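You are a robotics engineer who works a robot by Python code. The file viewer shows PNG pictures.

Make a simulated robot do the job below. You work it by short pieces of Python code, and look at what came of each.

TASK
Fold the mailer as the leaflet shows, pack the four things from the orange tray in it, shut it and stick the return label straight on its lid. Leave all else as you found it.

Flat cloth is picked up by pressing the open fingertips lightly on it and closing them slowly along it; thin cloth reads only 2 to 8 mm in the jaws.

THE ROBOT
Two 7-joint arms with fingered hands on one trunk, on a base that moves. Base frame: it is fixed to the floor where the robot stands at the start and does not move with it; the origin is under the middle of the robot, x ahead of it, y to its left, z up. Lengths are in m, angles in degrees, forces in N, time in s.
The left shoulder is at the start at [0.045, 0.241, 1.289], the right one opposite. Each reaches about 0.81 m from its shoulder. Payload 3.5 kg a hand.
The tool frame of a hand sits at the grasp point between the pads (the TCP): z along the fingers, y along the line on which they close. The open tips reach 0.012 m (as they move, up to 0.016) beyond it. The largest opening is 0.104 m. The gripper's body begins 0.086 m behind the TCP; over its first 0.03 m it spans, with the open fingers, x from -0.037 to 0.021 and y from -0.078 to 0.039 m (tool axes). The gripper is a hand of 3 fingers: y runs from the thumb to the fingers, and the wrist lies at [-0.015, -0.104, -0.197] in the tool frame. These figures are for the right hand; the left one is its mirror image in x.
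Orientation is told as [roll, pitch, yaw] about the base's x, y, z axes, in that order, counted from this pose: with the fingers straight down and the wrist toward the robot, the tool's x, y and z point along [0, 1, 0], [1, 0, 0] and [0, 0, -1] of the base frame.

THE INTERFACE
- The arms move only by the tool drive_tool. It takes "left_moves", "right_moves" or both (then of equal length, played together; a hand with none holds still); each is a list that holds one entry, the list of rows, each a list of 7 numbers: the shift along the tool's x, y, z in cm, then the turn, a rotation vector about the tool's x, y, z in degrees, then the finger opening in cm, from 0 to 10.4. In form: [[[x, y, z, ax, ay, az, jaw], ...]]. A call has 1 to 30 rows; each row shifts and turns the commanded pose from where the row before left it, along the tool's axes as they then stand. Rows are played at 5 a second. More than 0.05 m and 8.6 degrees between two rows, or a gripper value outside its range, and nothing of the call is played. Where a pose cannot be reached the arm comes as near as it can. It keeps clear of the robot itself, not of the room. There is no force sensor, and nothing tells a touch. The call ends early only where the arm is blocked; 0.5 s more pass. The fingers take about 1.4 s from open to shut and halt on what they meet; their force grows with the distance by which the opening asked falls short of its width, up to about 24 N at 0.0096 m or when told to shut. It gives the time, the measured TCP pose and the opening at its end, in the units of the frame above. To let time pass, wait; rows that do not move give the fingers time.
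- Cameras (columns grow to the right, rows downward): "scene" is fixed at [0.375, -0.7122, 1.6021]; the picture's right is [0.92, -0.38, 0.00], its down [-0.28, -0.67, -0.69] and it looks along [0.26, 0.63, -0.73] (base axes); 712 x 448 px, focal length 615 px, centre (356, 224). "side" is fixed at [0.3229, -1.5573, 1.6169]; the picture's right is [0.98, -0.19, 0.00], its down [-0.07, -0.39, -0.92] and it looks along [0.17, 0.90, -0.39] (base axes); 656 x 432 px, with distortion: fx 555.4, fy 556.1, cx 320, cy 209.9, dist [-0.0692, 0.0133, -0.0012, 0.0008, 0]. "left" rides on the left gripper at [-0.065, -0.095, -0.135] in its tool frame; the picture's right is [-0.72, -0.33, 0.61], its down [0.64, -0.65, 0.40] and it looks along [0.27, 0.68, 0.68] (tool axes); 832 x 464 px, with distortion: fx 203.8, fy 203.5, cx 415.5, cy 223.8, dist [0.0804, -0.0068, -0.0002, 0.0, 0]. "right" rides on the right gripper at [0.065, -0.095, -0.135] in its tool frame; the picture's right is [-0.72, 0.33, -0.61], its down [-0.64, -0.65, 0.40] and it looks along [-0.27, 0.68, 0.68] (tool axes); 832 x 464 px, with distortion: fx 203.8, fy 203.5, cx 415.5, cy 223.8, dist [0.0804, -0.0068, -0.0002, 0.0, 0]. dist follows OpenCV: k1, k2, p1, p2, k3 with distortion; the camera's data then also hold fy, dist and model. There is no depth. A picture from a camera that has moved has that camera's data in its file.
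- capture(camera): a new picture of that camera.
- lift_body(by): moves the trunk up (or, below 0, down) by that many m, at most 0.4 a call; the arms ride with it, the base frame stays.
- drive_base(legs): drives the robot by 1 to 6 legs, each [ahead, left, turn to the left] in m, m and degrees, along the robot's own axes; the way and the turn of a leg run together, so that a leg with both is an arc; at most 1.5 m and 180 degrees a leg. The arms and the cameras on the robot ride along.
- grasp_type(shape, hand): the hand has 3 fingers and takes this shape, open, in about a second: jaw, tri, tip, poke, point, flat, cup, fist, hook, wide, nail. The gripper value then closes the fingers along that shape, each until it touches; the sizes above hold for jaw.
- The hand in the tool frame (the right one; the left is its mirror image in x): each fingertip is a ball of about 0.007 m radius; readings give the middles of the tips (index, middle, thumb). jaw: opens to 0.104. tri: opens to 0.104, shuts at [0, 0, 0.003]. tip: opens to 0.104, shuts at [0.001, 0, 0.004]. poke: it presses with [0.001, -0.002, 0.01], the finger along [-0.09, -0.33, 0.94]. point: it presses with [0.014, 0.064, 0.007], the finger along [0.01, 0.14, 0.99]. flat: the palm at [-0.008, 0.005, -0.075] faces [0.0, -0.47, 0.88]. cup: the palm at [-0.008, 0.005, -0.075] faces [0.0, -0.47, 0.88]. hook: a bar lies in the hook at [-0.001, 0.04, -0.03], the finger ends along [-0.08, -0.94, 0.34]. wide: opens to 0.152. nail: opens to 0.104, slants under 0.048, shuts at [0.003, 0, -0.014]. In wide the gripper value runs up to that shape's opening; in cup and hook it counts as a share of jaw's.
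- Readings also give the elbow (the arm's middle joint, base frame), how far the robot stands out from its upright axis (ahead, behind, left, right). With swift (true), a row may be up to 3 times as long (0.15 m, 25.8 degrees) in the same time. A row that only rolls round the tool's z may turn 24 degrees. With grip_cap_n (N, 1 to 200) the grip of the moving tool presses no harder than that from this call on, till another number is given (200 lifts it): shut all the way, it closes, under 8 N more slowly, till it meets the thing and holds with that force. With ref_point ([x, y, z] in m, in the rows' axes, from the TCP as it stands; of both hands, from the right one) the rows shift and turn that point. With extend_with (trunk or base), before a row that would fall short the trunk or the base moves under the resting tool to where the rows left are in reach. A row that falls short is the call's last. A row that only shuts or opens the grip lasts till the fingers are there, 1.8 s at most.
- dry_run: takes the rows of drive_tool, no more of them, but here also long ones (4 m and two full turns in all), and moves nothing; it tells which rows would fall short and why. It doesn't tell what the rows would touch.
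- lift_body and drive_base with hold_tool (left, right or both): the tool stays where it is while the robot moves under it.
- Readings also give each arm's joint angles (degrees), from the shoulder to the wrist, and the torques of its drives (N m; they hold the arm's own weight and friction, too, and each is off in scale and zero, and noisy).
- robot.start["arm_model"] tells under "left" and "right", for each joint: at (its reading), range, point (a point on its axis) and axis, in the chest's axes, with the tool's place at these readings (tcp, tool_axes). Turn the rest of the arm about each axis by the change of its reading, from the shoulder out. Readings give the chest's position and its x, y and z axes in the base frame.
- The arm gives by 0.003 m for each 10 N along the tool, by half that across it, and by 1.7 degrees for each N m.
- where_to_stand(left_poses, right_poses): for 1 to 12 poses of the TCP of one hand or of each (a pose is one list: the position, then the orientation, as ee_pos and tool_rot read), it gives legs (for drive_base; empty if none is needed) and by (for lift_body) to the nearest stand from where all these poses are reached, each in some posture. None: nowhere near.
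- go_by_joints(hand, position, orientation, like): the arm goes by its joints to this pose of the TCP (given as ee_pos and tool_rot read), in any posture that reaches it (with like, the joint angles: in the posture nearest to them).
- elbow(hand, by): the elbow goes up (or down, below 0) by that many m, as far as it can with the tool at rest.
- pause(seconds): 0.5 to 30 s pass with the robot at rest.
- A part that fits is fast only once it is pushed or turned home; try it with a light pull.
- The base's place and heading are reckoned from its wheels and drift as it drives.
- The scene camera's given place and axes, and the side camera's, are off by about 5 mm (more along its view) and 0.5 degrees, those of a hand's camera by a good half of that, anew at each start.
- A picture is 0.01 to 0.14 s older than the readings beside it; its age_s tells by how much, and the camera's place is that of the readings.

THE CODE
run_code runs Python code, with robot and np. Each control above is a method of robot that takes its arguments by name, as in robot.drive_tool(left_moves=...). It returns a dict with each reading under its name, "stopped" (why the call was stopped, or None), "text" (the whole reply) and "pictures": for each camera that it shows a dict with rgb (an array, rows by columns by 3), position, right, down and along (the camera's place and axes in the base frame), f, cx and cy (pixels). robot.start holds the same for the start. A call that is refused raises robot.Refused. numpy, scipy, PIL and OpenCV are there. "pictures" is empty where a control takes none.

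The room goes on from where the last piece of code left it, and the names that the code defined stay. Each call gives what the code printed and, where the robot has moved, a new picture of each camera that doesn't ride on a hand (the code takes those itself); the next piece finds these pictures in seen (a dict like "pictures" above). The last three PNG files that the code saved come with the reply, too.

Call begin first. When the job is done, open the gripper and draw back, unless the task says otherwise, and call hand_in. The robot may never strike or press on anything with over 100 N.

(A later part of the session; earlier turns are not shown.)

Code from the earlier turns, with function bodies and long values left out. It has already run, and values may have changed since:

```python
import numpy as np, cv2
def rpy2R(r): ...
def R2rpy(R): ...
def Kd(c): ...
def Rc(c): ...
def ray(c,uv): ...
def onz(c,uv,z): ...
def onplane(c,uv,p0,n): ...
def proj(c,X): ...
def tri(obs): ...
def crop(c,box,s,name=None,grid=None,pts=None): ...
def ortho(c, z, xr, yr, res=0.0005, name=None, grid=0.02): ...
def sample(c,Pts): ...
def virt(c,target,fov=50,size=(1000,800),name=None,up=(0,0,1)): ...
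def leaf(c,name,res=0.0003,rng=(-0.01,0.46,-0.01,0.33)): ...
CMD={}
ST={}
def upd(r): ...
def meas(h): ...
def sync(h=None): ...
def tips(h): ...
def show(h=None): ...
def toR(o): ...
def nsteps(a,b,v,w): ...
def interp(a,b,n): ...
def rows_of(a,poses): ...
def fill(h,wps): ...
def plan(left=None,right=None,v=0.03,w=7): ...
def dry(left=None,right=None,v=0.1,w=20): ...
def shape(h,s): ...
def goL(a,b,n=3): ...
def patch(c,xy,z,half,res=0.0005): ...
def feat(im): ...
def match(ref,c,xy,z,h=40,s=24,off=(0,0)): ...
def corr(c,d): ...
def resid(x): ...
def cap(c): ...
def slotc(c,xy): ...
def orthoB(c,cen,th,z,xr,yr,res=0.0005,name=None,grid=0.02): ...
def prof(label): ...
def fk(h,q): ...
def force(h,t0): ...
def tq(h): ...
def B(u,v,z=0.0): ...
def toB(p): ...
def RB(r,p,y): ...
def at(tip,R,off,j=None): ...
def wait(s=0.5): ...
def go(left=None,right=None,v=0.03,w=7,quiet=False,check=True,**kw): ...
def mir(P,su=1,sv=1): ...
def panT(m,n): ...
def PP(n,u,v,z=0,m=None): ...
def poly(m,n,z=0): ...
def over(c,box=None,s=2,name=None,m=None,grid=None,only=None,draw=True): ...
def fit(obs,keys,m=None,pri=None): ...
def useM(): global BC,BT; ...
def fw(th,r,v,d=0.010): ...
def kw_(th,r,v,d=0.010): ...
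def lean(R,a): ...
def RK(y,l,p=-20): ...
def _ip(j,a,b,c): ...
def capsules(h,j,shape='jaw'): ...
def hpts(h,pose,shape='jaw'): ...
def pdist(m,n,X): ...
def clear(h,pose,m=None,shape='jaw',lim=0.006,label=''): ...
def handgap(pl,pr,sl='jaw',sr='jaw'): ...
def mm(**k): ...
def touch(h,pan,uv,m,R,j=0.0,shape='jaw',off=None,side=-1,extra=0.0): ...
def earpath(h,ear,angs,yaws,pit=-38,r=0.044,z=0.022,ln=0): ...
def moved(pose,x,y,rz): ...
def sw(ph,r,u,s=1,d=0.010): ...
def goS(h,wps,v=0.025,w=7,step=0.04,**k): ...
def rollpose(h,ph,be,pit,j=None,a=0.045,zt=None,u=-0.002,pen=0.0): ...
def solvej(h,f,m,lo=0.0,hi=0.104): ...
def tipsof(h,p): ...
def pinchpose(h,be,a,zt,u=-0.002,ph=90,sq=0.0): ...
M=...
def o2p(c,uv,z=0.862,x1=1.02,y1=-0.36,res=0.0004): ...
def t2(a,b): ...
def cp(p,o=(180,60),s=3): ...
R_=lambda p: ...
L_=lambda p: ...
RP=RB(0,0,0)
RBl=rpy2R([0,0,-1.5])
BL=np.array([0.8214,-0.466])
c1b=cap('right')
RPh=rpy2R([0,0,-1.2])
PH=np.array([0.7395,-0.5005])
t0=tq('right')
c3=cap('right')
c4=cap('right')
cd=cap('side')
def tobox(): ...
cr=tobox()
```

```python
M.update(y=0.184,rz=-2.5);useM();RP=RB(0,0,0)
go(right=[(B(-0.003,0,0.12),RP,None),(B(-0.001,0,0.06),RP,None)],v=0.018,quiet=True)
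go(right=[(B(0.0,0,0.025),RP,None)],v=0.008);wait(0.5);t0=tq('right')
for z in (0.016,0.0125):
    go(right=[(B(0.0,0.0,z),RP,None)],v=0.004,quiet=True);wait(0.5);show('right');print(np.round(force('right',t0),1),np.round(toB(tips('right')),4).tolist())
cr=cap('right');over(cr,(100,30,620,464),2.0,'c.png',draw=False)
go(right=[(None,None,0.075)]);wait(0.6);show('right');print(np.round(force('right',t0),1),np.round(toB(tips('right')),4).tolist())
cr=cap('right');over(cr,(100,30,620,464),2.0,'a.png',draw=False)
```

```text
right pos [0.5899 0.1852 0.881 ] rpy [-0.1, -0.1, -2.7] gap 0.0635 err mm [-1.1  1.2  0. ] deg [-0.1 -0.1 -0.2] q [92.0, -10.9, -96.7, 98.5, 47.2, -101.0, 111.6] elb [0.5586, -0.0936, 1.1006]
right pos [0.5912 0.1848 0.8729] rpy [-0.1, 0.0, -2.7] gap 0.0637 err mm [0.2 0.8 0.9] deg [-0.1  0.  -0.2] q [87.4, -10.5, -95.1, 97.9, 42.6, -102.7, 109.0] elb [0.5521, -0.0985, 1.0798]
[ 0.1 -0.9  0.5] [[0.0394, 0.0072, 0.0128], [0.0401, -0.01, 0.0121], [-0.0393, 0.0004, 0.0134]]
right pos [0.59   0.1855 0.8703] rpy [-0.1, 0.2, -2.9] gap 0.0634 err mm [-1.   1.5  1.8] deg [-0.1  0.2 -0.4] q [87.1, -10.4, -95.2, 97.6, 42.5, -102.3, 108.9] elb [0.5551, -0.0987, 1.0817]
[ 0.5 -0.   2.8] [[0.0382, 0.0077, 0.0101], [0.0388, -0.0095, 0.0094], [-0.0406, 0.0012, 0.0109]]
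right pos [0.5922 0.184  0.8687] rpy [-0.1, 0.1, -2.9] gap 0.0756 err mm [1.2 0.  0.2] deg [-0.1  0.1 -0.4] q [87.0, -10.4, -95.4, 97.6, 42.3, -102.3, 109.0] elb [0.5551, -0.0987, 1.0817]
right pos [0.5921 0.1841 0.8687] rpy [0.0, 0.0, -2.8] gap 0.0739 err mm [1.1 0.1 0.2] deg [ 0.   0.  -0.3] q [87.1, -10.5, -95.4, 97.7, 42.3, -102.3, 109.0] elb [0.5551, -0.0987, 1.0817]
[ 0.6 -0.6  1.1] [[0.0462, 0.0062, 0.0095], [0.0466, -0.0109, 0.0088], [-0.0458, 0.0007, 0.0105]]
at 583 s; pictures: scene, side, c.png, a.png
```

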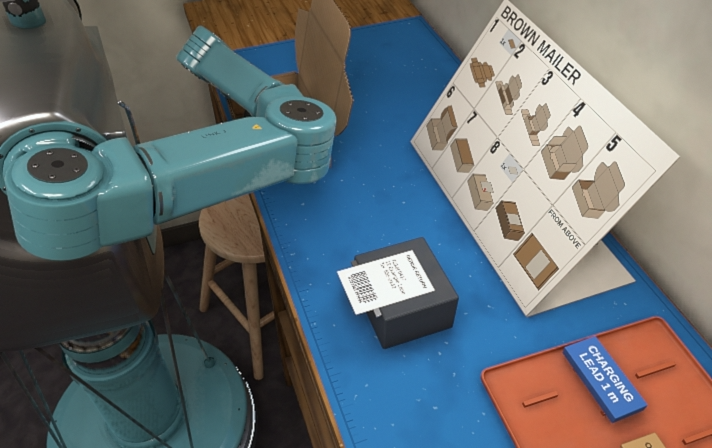

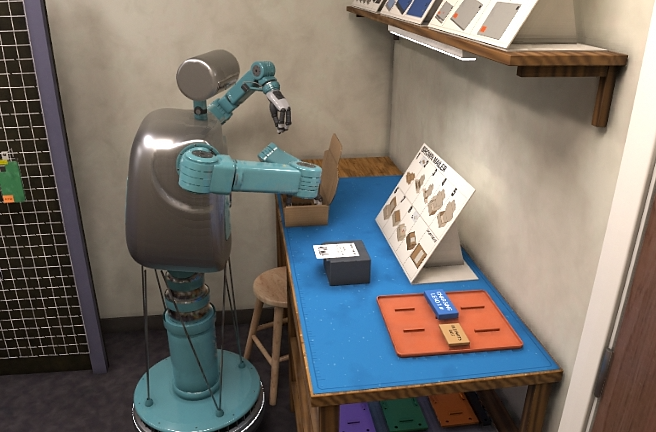

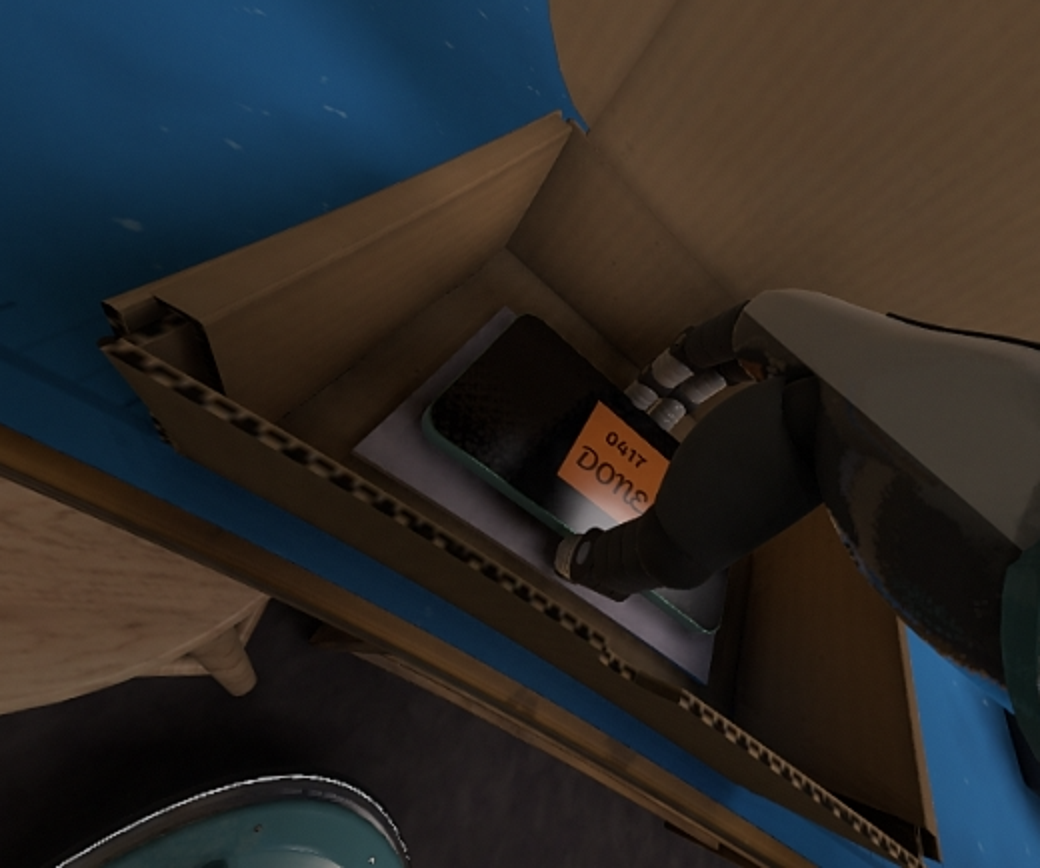

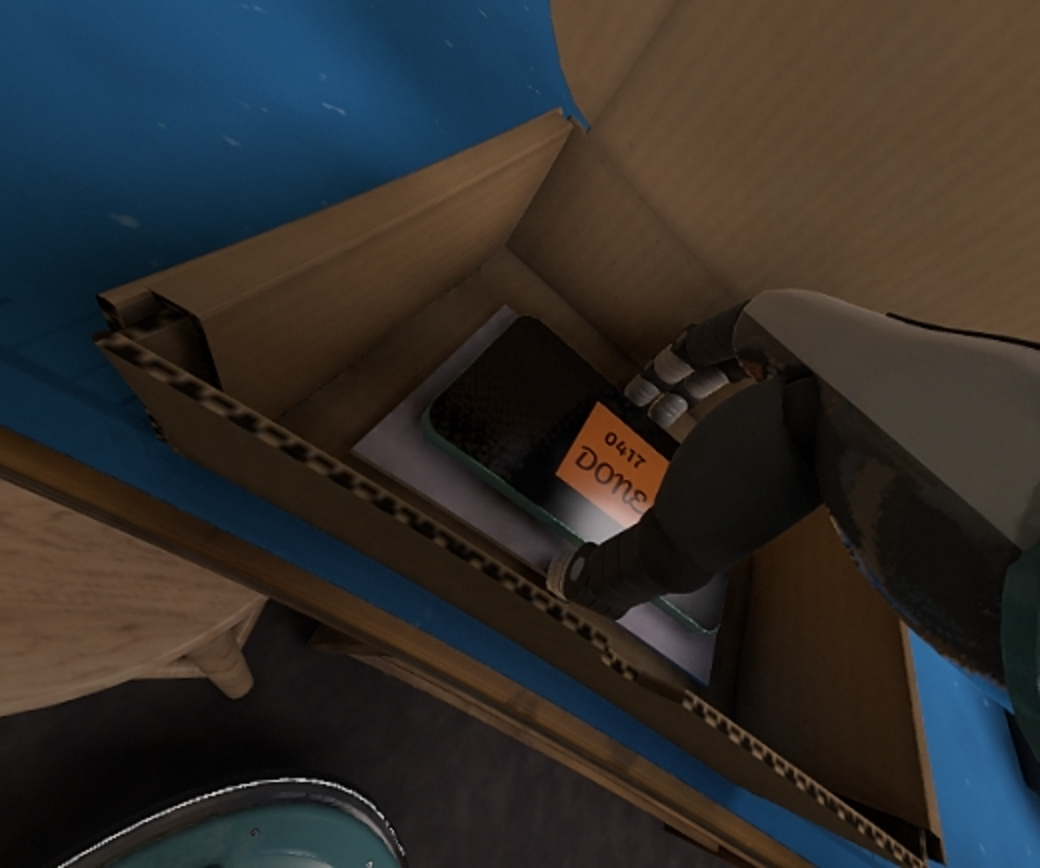

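```python
def totray(zo=0.868):
    p=toB(CMD['right'][0])
    go(right=[(B(p[0],p[1],0.06),RP,None),(B(-0.006,0.0,0.12),RP,0.05)],v=0.015,quiet=True)
    go(right=[((0.575,0.05,1.0),RP,0.0)],quiet=True);wait(0.5)
    cr=cap('right');ortho(cr,zo,(0.48,0.70),(0.05,0.32),0.0003,'a.png',0.01)
    go(right=[((0.62,-0.14,1.03),RP,0.0)],quiet=True)
    r=upd(robot.drive_base(legs=[[0,-0.32,0]]));sync();print(ST['robot x, y, heading'],r['stopped'])
    go(right=[((0.80,-0.62,1.0),(0,0,0),0.0),((0.80,-0.66,0.95),(0,0,0),0.0)]);wait(0.5)
    return cap('right')
c1b=totray()
ortho(c1b,0.879,(0.72,0.92),(-0.66,-0.39),0.00025,'b.png',0.01)
```

```text
[0.1915, -0.2592, 1.1] None
right pos [ 0.7999 -0.6621  0.9497] rpy [-0.4, -0.1, -0.4] gap 0.0 err mm [-0.1 -2.1 -0.3] deg [-0.4 -0.1 -0.4] q [99.9, 65.8, -92.4, 88.5, 72.4, -54.6, 30.0] elb [0.4297, -0.762, 1.1596]
at 595 s; pictures: scene, side, a.png, b.png
```

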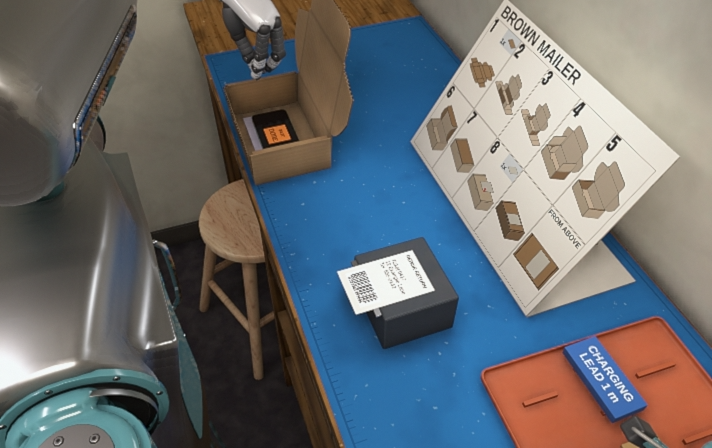

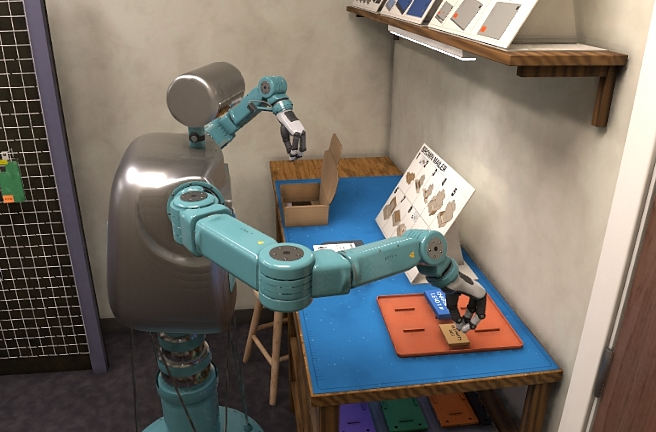

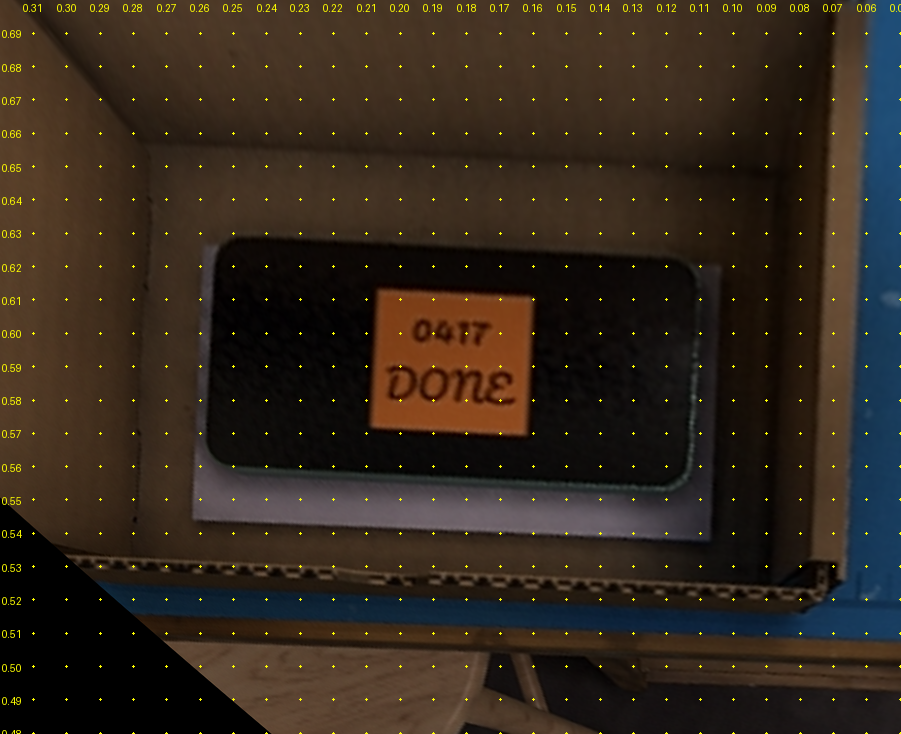

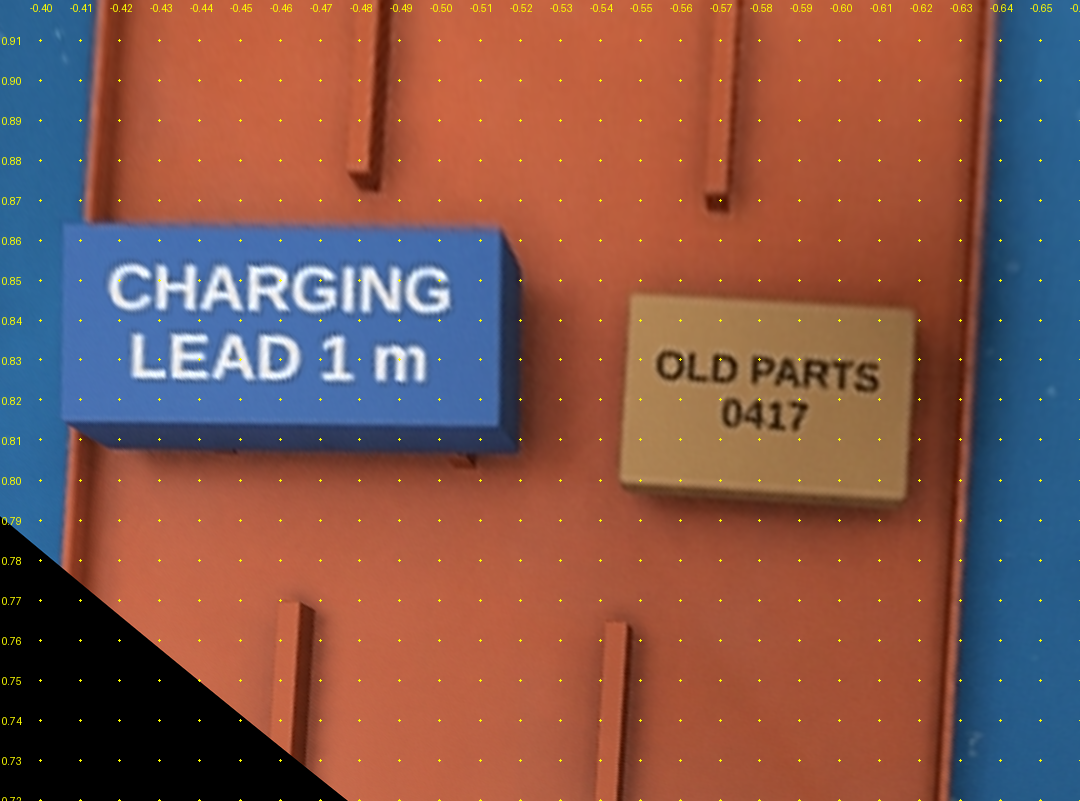

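```python
RBl=rpy2R([0,0,-0.7]);BL=np.array([0.839,-0.4605])
go(right=[((BL[0],BL[1],0.94),RBl,0.062),((BL[0],BL[1],0.90),RBl,0.062)],quiet=True);wait(0.5)
go(right=[((BL[0],BL[1],0.876),RBl,0.062)],v=0.006)
go(right=[(None,None,0.035)],grip_cap_n=9);wait(0.5);show('right')
go(right=[((BL[0]-0.002,BL[1]-0.003,0.90),RBl,None)],v=0.006);wait(0.5)
c4=cap('right');crop(c4,(180,60,620,400),2.2,'c.png')
assert 0.04<ST['right_finger_gap']<0.052
go(right=[((0.80,-0.48,0.95),RBl,None)],v=0.02,quiet=True)
cr=tobox()
ortho(cr,0.927,(0.48,0.70),(0.05,0.32),0.00025,'a.png',0.01)
over(cr,(0,0,620,464),2.0,'b.png',only=['base','F','K'])
```

```text
right pos [ 0.8377 -0.4618  0.8755] rpy [-0.3, 0.0, -0.9] gap 0.0615 err mm [-1.3 -1.3 -0.5] deg [-0.3  0.  -0.2] q [93.4, 38.7, -94.6, 85.9, 53.1, -59.5, 60.9] elb [0.5333, -0.6613, 1.1212]
right pos [ 0.8377 -0.4618  0.8755] rpy [-0.3, -0.1, -0.9] gap 0.0461 err mm [-1.3 -1.3 -0.5] deg [-0.3 -0.1 -0.2] q [93.3, 38.8, -94.6, 85.9, 53.0, -59.4, 61.0] elb [0.5333, -0.6613, 1.1212]
right pos [ 0.8378 -0.4618  0.8755] rpy [-0.3, -0.1, -0.9] gap 0.0453 err mm [-1.2 -1.3 -0.5] deg [-0.3 -0.1 -0.2] q [93.3, 38.8, -94.6, 85.9, 53.0, -59.4, 60.9] elb [0.5333, -0.6613, 1.1212]
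right pos [ 0.8373 -0.4653  0.8999] rpy [-0.3, -0.1, -0.8] gap 0.0453 err mm [ 0.3 -1.8 -0.1] deg [-0.3 -0.1 -0.1] q [95.4, 40.1, -93.2, 87.6, 55.2, -61.8, 59.3] elb [0.5253, -0.6674, 1.1311]
[0.1884, 0.0536, 1.4] None
right pos [0.5781 0.0601 0.9913] rpy [0.0, -0.1, -2.4] gap 0.0443 err mm [-1.9  0.1  1.3] deg [-0.  -0.1  0.1] q [112.4, 12.6, -92.1, 127.8, 67.3, -100.5, 116.8] elb [0.5683, -0.2159, 1.2174]
at 613 s; pictures: scene, side, c.png, a.png, b.png
```

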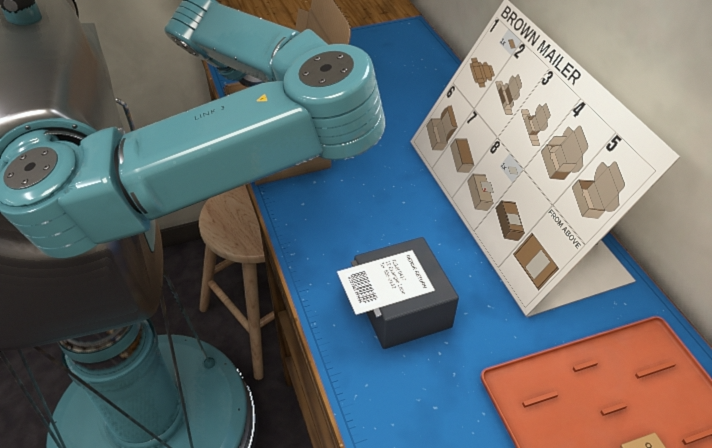

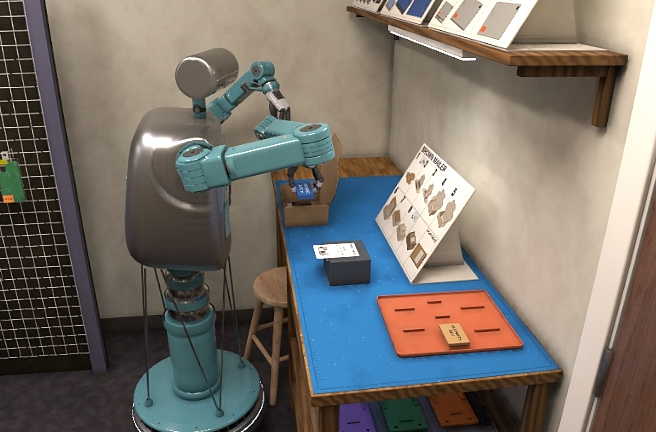

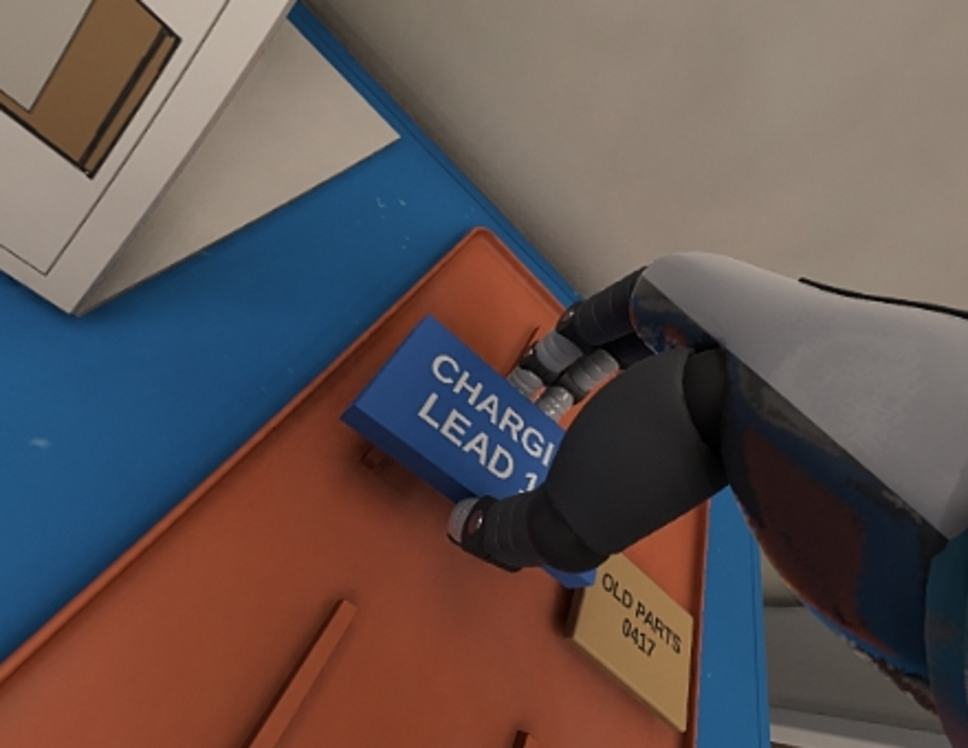

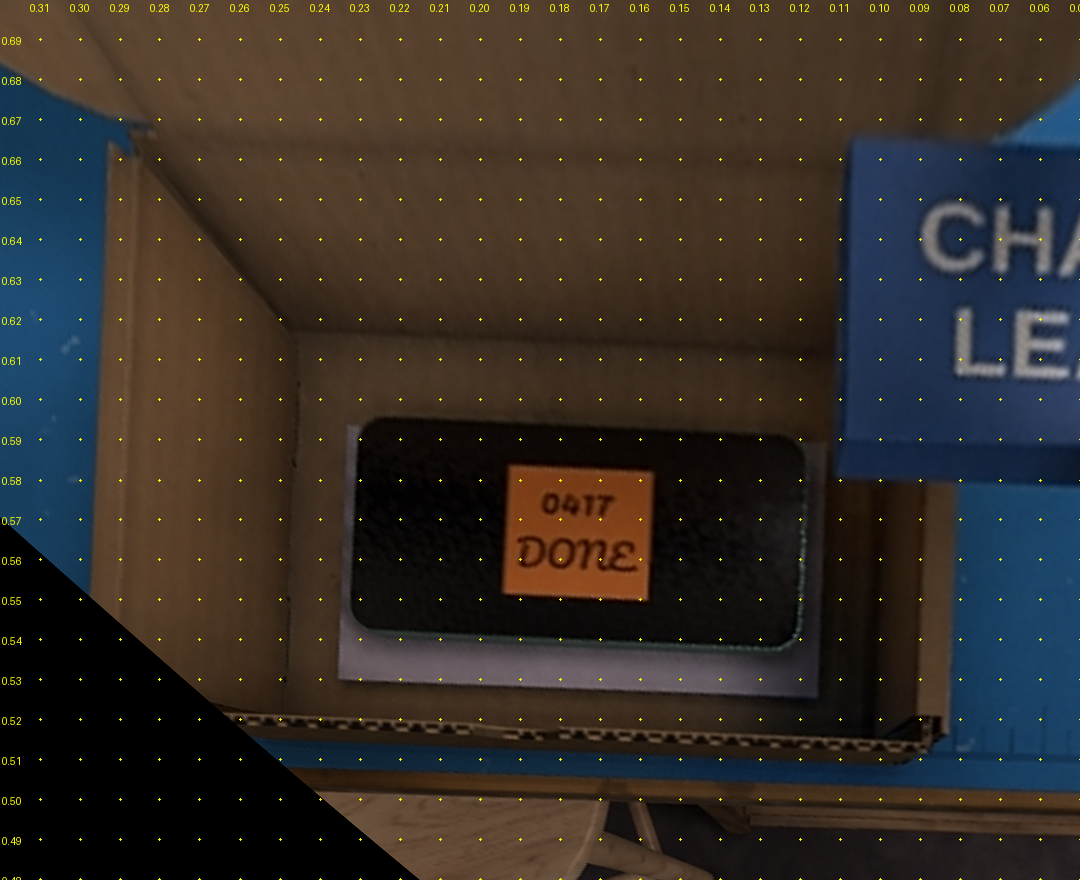

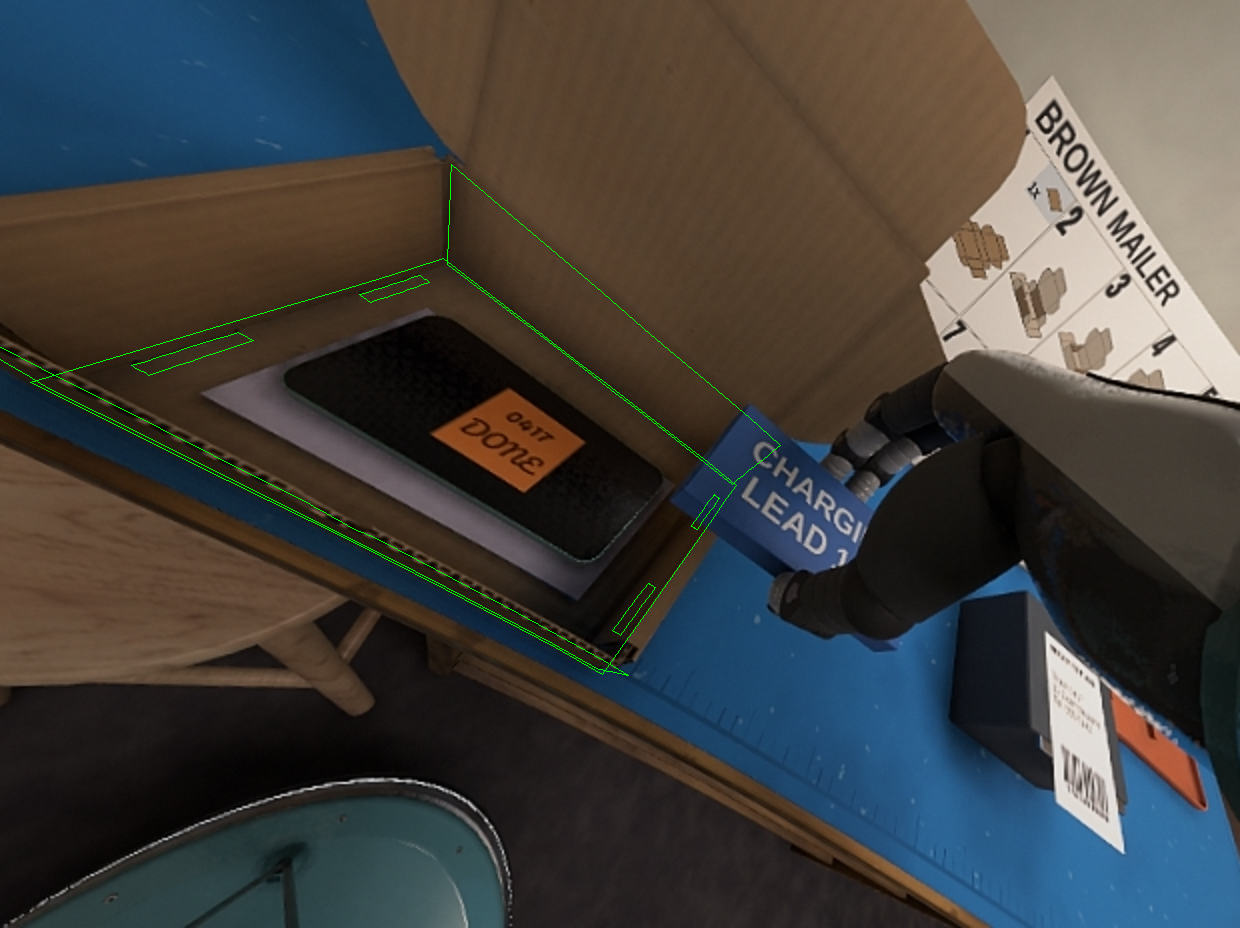

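```python
M.update(x=0.5905,y=0.189,rz=-2.4);useM();RP=RB(0,0,0)
go(right=[(B(0.0,0,0.12),RP,None),(B(0.004,0,0.06),RP,None)],v=0.018,quiet=True)
go(right=[(B(0.006,0,0.035),RP,None)],v=0.008);wait(0.5);t0=tq('right')
for z in (0.026,0.0225):
    go(right=[(B(0.006,0.0,z),RP,None)],v=0.004,quiet=True);wait(0.5);show('right');print(np.round(force('right',t0),1),np.round(toB(tips('right')),4).tolist())
go(right=[(None,None,0.058)]);wait(0.6);show('right')
cr=cap('right');over(cr,(100,30,620,464),2.0,'c.png',draw=False)
c1b=totray(0.882)
ortho(c1b,0.872,(0.72,0.92),(-0.66,-0.39),0.00025,'b.png',0.01)
```

```text
right pos [0.5957 0.19   0.8922] rpy [0.0, -0.1, -2.3] gap 0.0448 err mm [-0.8  1.3  1.2] deg [-0.  -0.1  0.1] q [93.2, -10.7, -96.3, 97.9, 48.3, -100.1, 110.8] elb [0.5622, -0.0915, 1.1134]
right pos [0.5951 0.1897 0.8825] rpy [0.0, -0.1, -2.4] gap 0.045 err mm [-1.4  1.   0.5] deg [-0.  -0.1 -0. ] q [89.7, -10.5, -95.3, 97.5, 44.7, -101.5, 109.1] elb [0.5594, -0.0935, 1.0947]
[ 0.4 -0.  -0.7] [[0.0336, 0.0071, 0.0221], [0.0341, -0.012, 0.0227], [-0.0257, -0.0, 0.023]]
right pos [0.5952 0.1898 0.8797] rpy [0.0, -0.1, -2.4] gap 0.0452 err mm [-1.3  1.1  1.2] deg [-0.  -0.1 -0. ] q [89.4, -10.5, -95.6, 97.4, 44.4, -101.3, 109.2] elb [0.5578, -0.0925, 1.0935]
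[ 0.6 -0.2 -0.6] [[0.0337, 0.0072, 0.0193], [0.0342, -0.0119, 0.0199], [-0.0249, 0.0008, 0.0207]]
right pos [0.5952 0.1898 0.8799] rpy [0.0, -0.1, -2.4] gap 0.0568 err mm [-1.3  1.1  1.4] deg [-0.  -0.1 -0. ] q [89.4, -10.5, -95.6, 97.4, 44.4, -101.3, 109.2] elb [0.5598, -0.0944, 1.0907]
right pos [0.5952 0.1898 0.8799] rpy [0.0, -0.1, -2.4] gap 0.0573 err mm [-1.3  1.1  1.4] deg [-0.  -0.1 -0. ] q [89.4, -10.5, -95.6, 97.4, 44.4, -101.3, 109.2] elb [0.5598, -0.0944, 1.0907]
[0.1939, -0.2561, 0.8] None
right pos [ 0.8018 -0.6592  0.9491] rpy [0.0, 0.1, -0.1] gap 0.0 err mm [ 1.8  0.8 -0.9] deg [ 0.   0.1 -0.1] q [99.6, 66.4, -91.0, 88.5, 73.0, -55.4, 28.9] elb [0.4298, -0.7546, 1.1537]
at 634 s; pictures: scene, side, c.png, a.png, b.png
```

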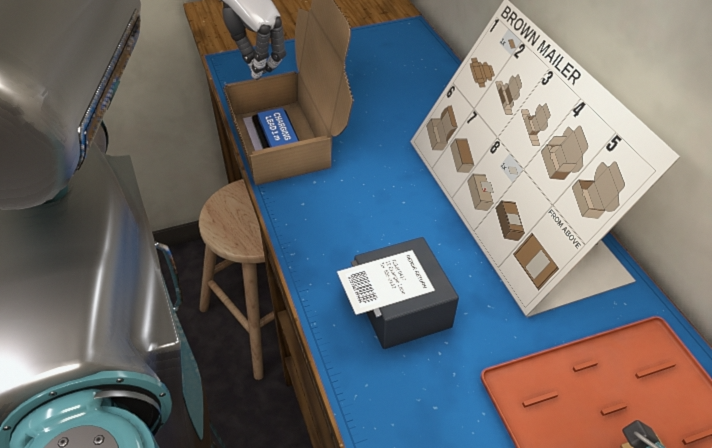

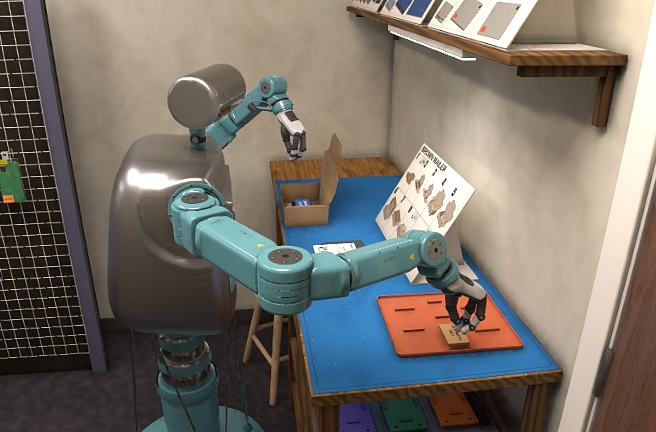

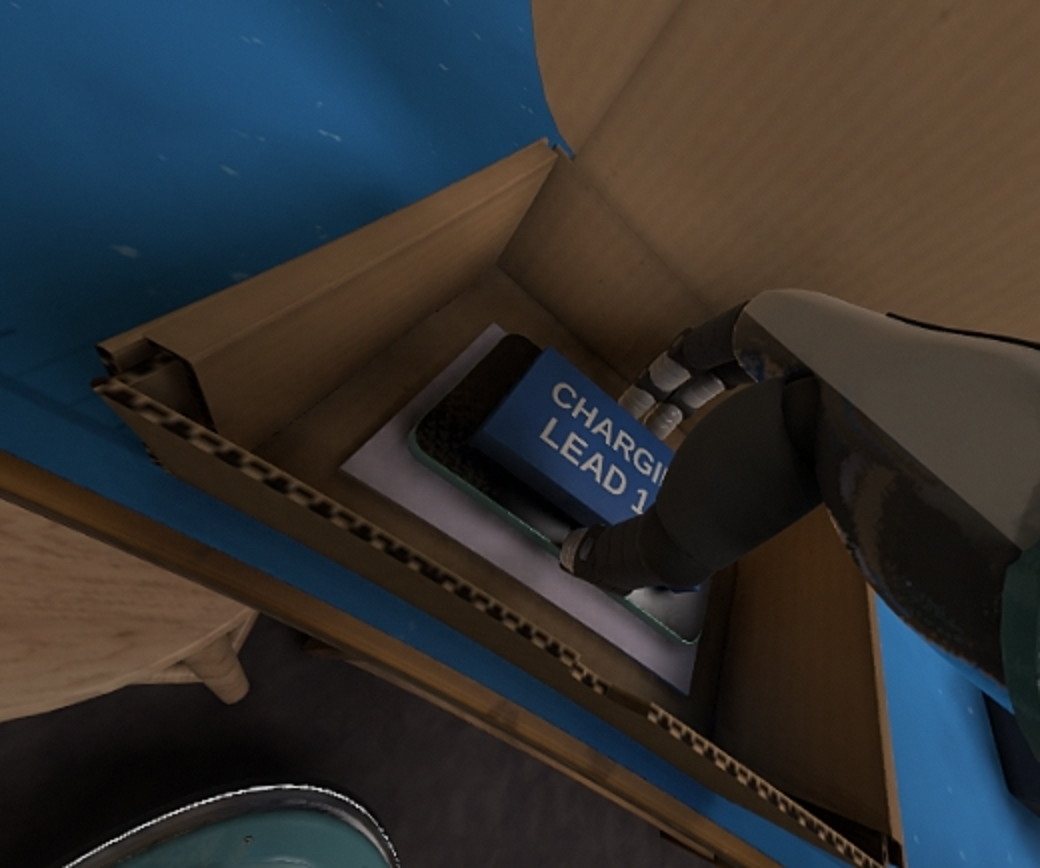

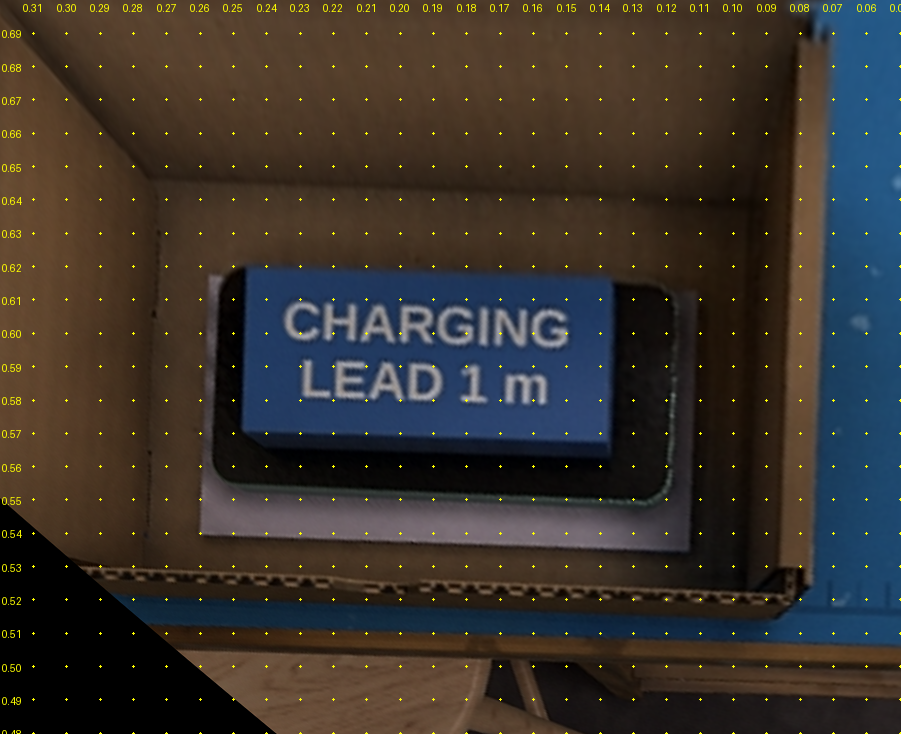

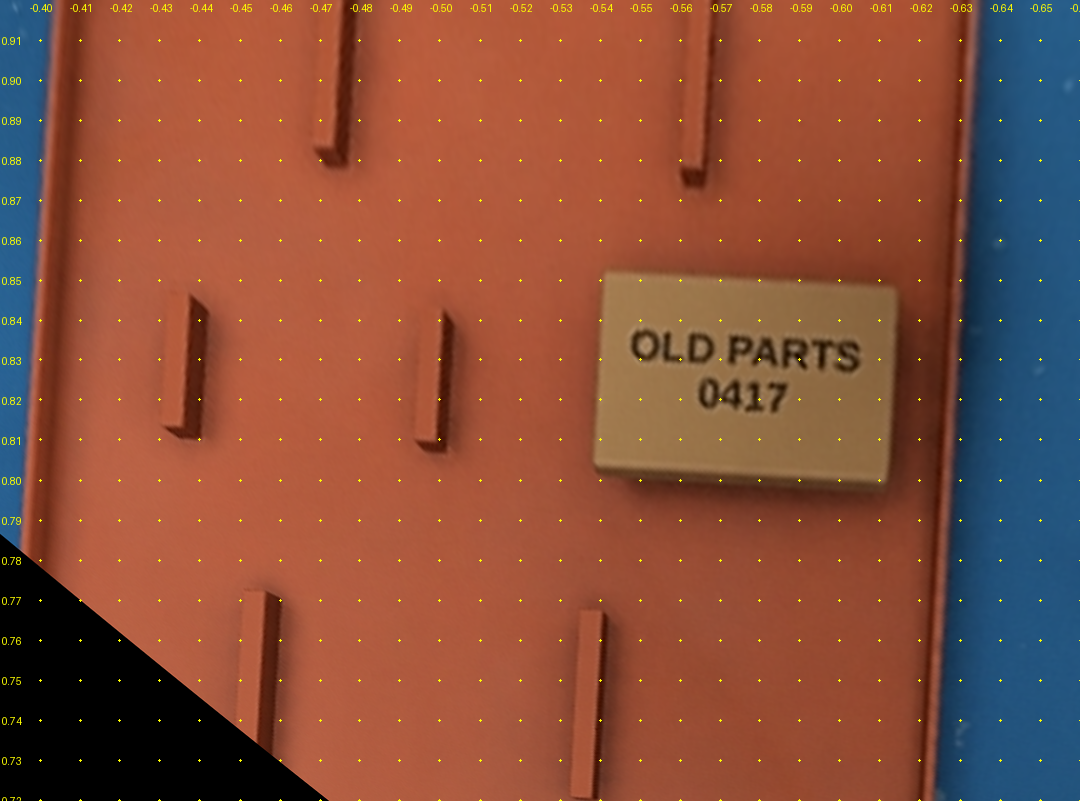

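```python
RT=rpy2R([0,0,-3.3]);TN=np.array([0.8257,-0.576])
go(right=[((TN[0],TN[1],0.94),RT,0.062),((TN[0],TN[1],0.90),RT,0.062)],quiet=True);wait(0.5)
go(right=[((TN[0],TN[1],0.8725),RT,0.062)],v=0.006)
go(right=[(None,None,0.035)],grip_cap_n=7);wait(0.6);show('right')
go(right=[((TN[0],TN[1],0.90),RT,None)],v=0.006);wait(0.5)
c4=cap('right');crop(c4,(180,60,620,400),2.2,'c.png')
assert 0.04<ST['right_finger_gap']<0.052
go(right=[((0.80,-0.52,0.95),RT,None)],v=0.02,quiet=True)
cr=tobox()
ortho(cr,0.882,(0.48,0.70),(0.05,0.32),0.00025,'a.png',0.01)
over(cr,(0,0,620,464),2.0,'b.png',only=['base','F','K'])
```

```text
right pos [ 0.8257 -0.5756  0.8718] rpy [-0.1, -0.1, -3.2] gap 0.0624 err mm [ 0.   0.4 -0.7] deg [-0.1 -0.1  0.1] q [92.8, 54.3, -94.0, 88.1, 57.7, -53.0, 50.5] elb [0.4851, -0.7164, 1.1207]
right pos [ 0.8265 -0.5752  0.8715] rpy [-0.1, -0.1, -3.2] gap 0.0455 err mm [ 0.8  0.8 -1. ] deg [-0.1 -0.1  0.1] q [92.8, 54.3, -94.0, 88.2, 57.7, -53.0, 50.5] elb [0.4851, -0.7164, 1.1207]
right pos [ 0.8265 -0.5752  0.8714] rpy [-0.1, -0.1, -3.2] gap 0.0459 err mm [ 0.8  0.8 -1.1] deg [-0.1 -0.1  0.1] q [92.8, 54.3, -94.0, 88.2, 57.7, -53.0, 50.5] elb [0.4851, -0.7164, 1.1207]
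right pos [ 0.8257 -0.5738  0.9008] rpy [-0.1, -0.1, -3.2] gap 0.0459 err mm [0.  2.2 0.8] deg [-0.1 -0.1  0.1] q [95.3, 55.0, -92.4, 89.5, 60.1, -56.4, 48.7] elb [0.4835, -0.7218, 1.1287]
[0.1859, 0.067, 1.3] None
right pos [0.5801 0.0608 0.9905] rpy [0.0, 0.0, -2.4] gap 0.0454 err mm [0.1 0.8 0.5] deg [0. 0. 0.] q [115.8, 14.3, -92.7, 129.0, 69.5, -99.0, 117.1] elb [0.5641, -0.2136, 1.2196]
at 651 s; pictures: scene, side, c.png, a.png, b.png
```

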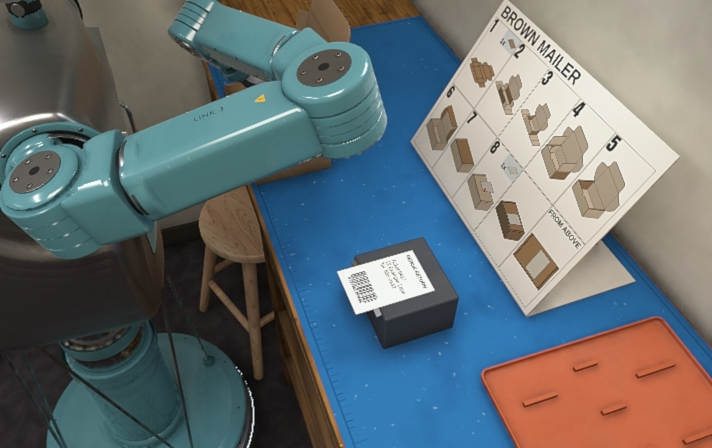

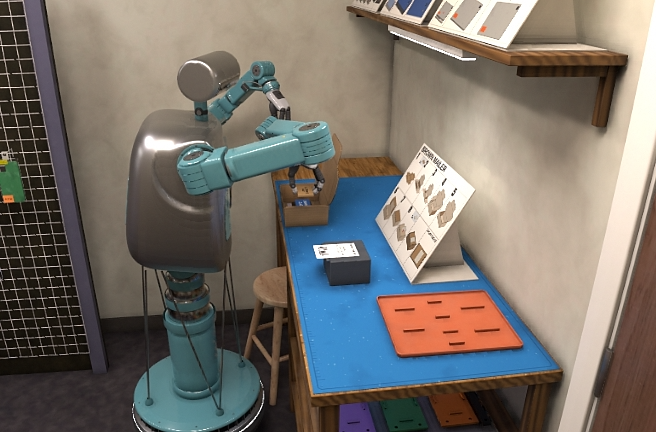

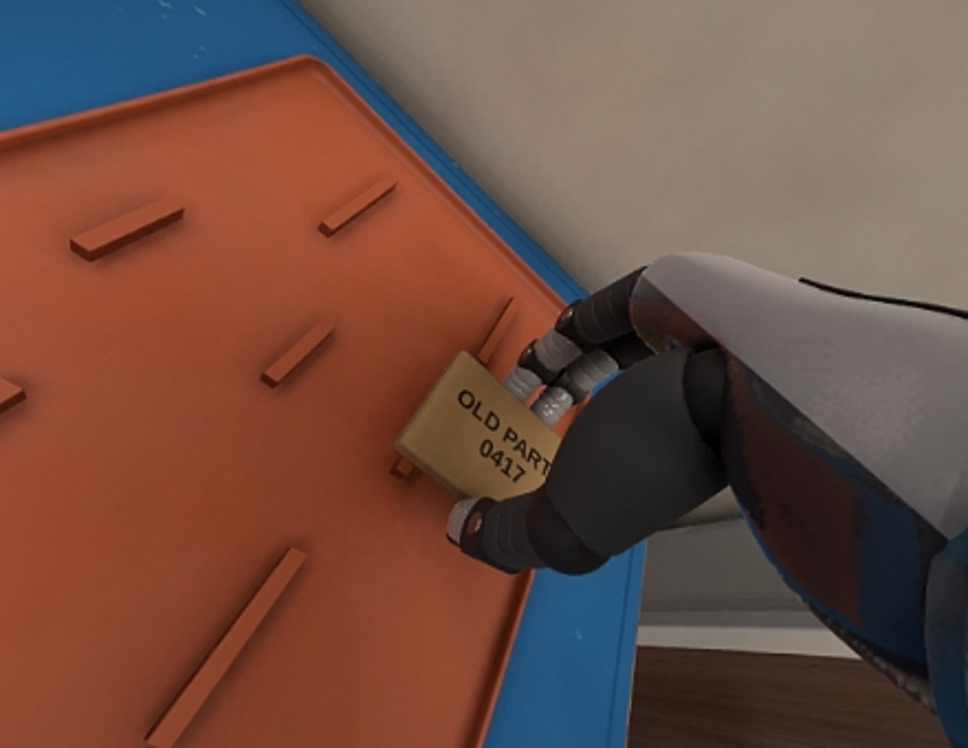

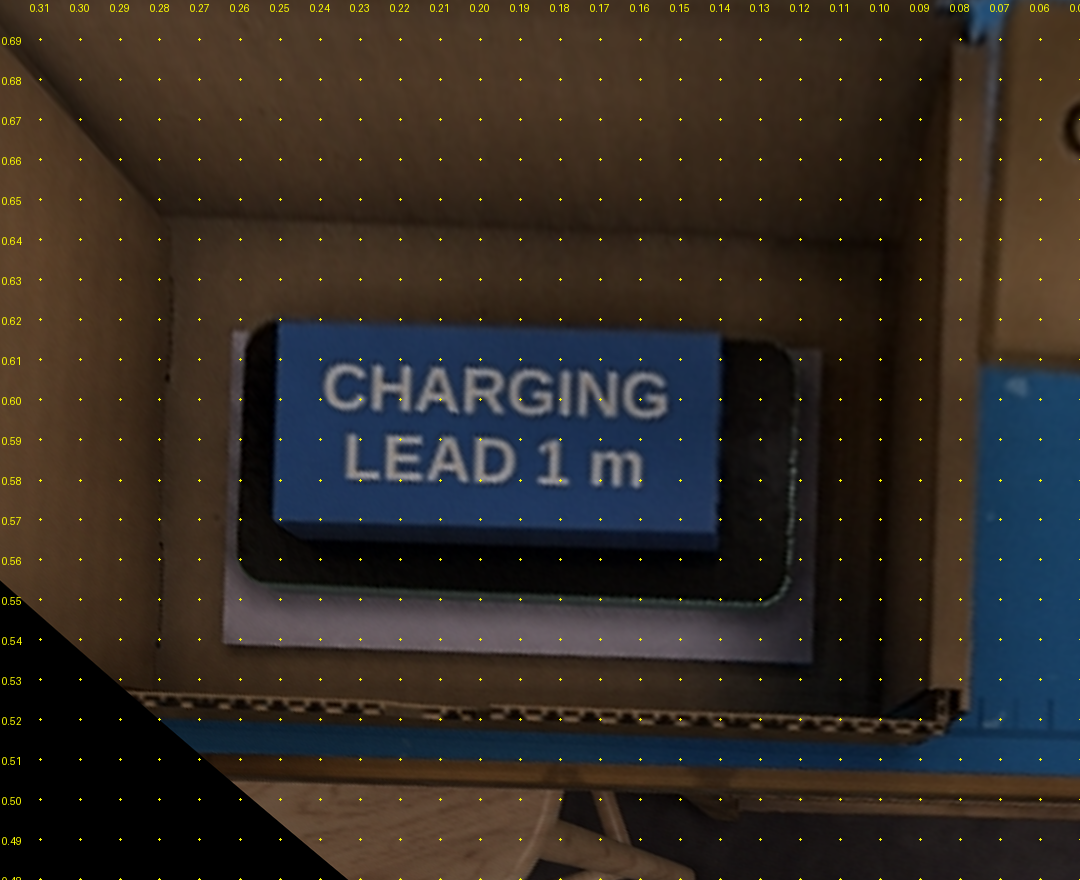

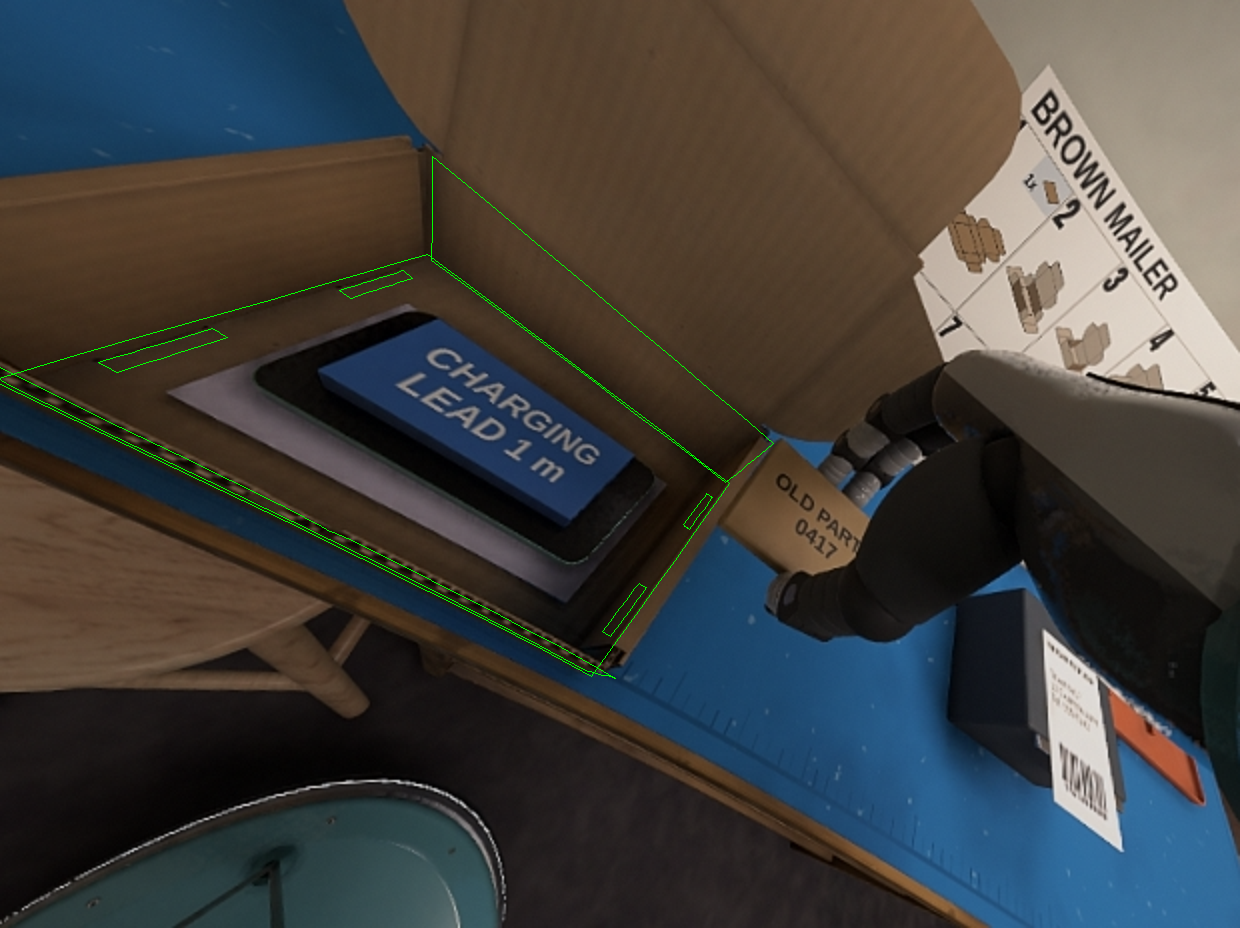

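```python
M.update(x=0.5905,y=0.1935,rz=-2.0);useM();RP=RB(0,0,0)
go(right=[(B(0.0,0,0.12),RP,None),(B(0.004,0,0.065),RP,None)],v=0.018,quiet=True)
go(right=[(B(0.0045,0,0.045),RP,None)],v=0.008);wait(0.5);t0=tq('right')
for z in (0.036,0.0325):
    go(right=[(B(0.0045,0.0,z),RP,None)],v=0.004,quiet=True);wait(0.5);show('right');print(np.round(force('right',t0),1),np.round(toB(tips('right')),4).tolist())
go(right=[(None,None,0.06)]);wait(0.6);show('right')
p=toB(CMD['right'][0])
go(right=[(B(p[0],p[1],0.07),RP,None),(B(-0.006,0.0,0.12),RP,0.05)],v=0.015,quiet=True)
go(right=[((0.575,0.05,1.0),RP,0.0)],quiet=True,grip_cap_n=200);wait(0.5)
cr=cap('right');ortho(cr,0.889,(0.48,0.70),(0.05,0.32),0.0003,'a.png',0.01)
cl=cap('left');over(cl,(340,60,600,320),4,'b.png',draw=False)
```

```text
right pos [0.5964 0.1941 0.8999] rpy [-0.1, 0.0, -2.1] gap 0.0438 err mm [ 1.4  0.8 -1.1] deg [-0.1  0.  -0.1] q [96.8, -9.9, -96.1, 99.6, 51.6, -99.9, 111.7] elb [0.5637, -0.0884, 1.1219]
right pos [0.5967 0.1938 0.8913] rpy [-0.1, 0.0, -2.1] gap 0.0438 err mm [ 1.7  0.5 -0.7] deg [-0.1  0.  -0.1] q [92.7, -9.6, -95.1, 99.0, 47.7, -101.3, 109.8] elb [0.5617, -0.0859, 1.1051]
[ 0.8 -0.1 -0.7] [[0.0357, 0.0061, 0.0316], [0.0349, -0.0106, 0.0313], [-0.0249, 0.0009, 0.0309]]
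right pos [0.5961 0.1939 0.8905] rpy [0.0, 0.0, -2.1] gap 0.0438 err mm [1.1 0.6 2. ] deg [ 0.   0.  -0.1] q [92.6, -9.6, -95.2, 98.9, 47.5, -101.2, 109.8] elb [0.5644, -0.0877, 1.1039]
[ 0.1 -0.6  3.5] [[0.0351, 0.0061, 0.0308], [0.0343, -0.0106, 0.0305], [-0.0255, 0.0009, 0.0301]]
right pos [0.5967 0.1939 0.8893] rpy [-0.1, 0.0, -2.1] gap 0.0594 err mm [1.7 0.6 0.8] deg [-0.1  0.  -0.1] q [92.4, -9.7, -95.5, 98.9, 47.4, -101.1, 110.0] elb [0.5622, -0.0869, 1.1035]
right pos [0.5968 0.1939 0.8893] rpy [-0.1, 0.0, -2.1] gap 0.059 err mm [1.8 0.6 0.8] deg [-0.1  0.  -0.1] q [92.5, -9.7, -95.5, 98.9, 47.4, -101.1, 110.0] elb [0.5622, -0.0869, 1.1035]
at 664 s; pictures: scene, side, a.png, b.png
```

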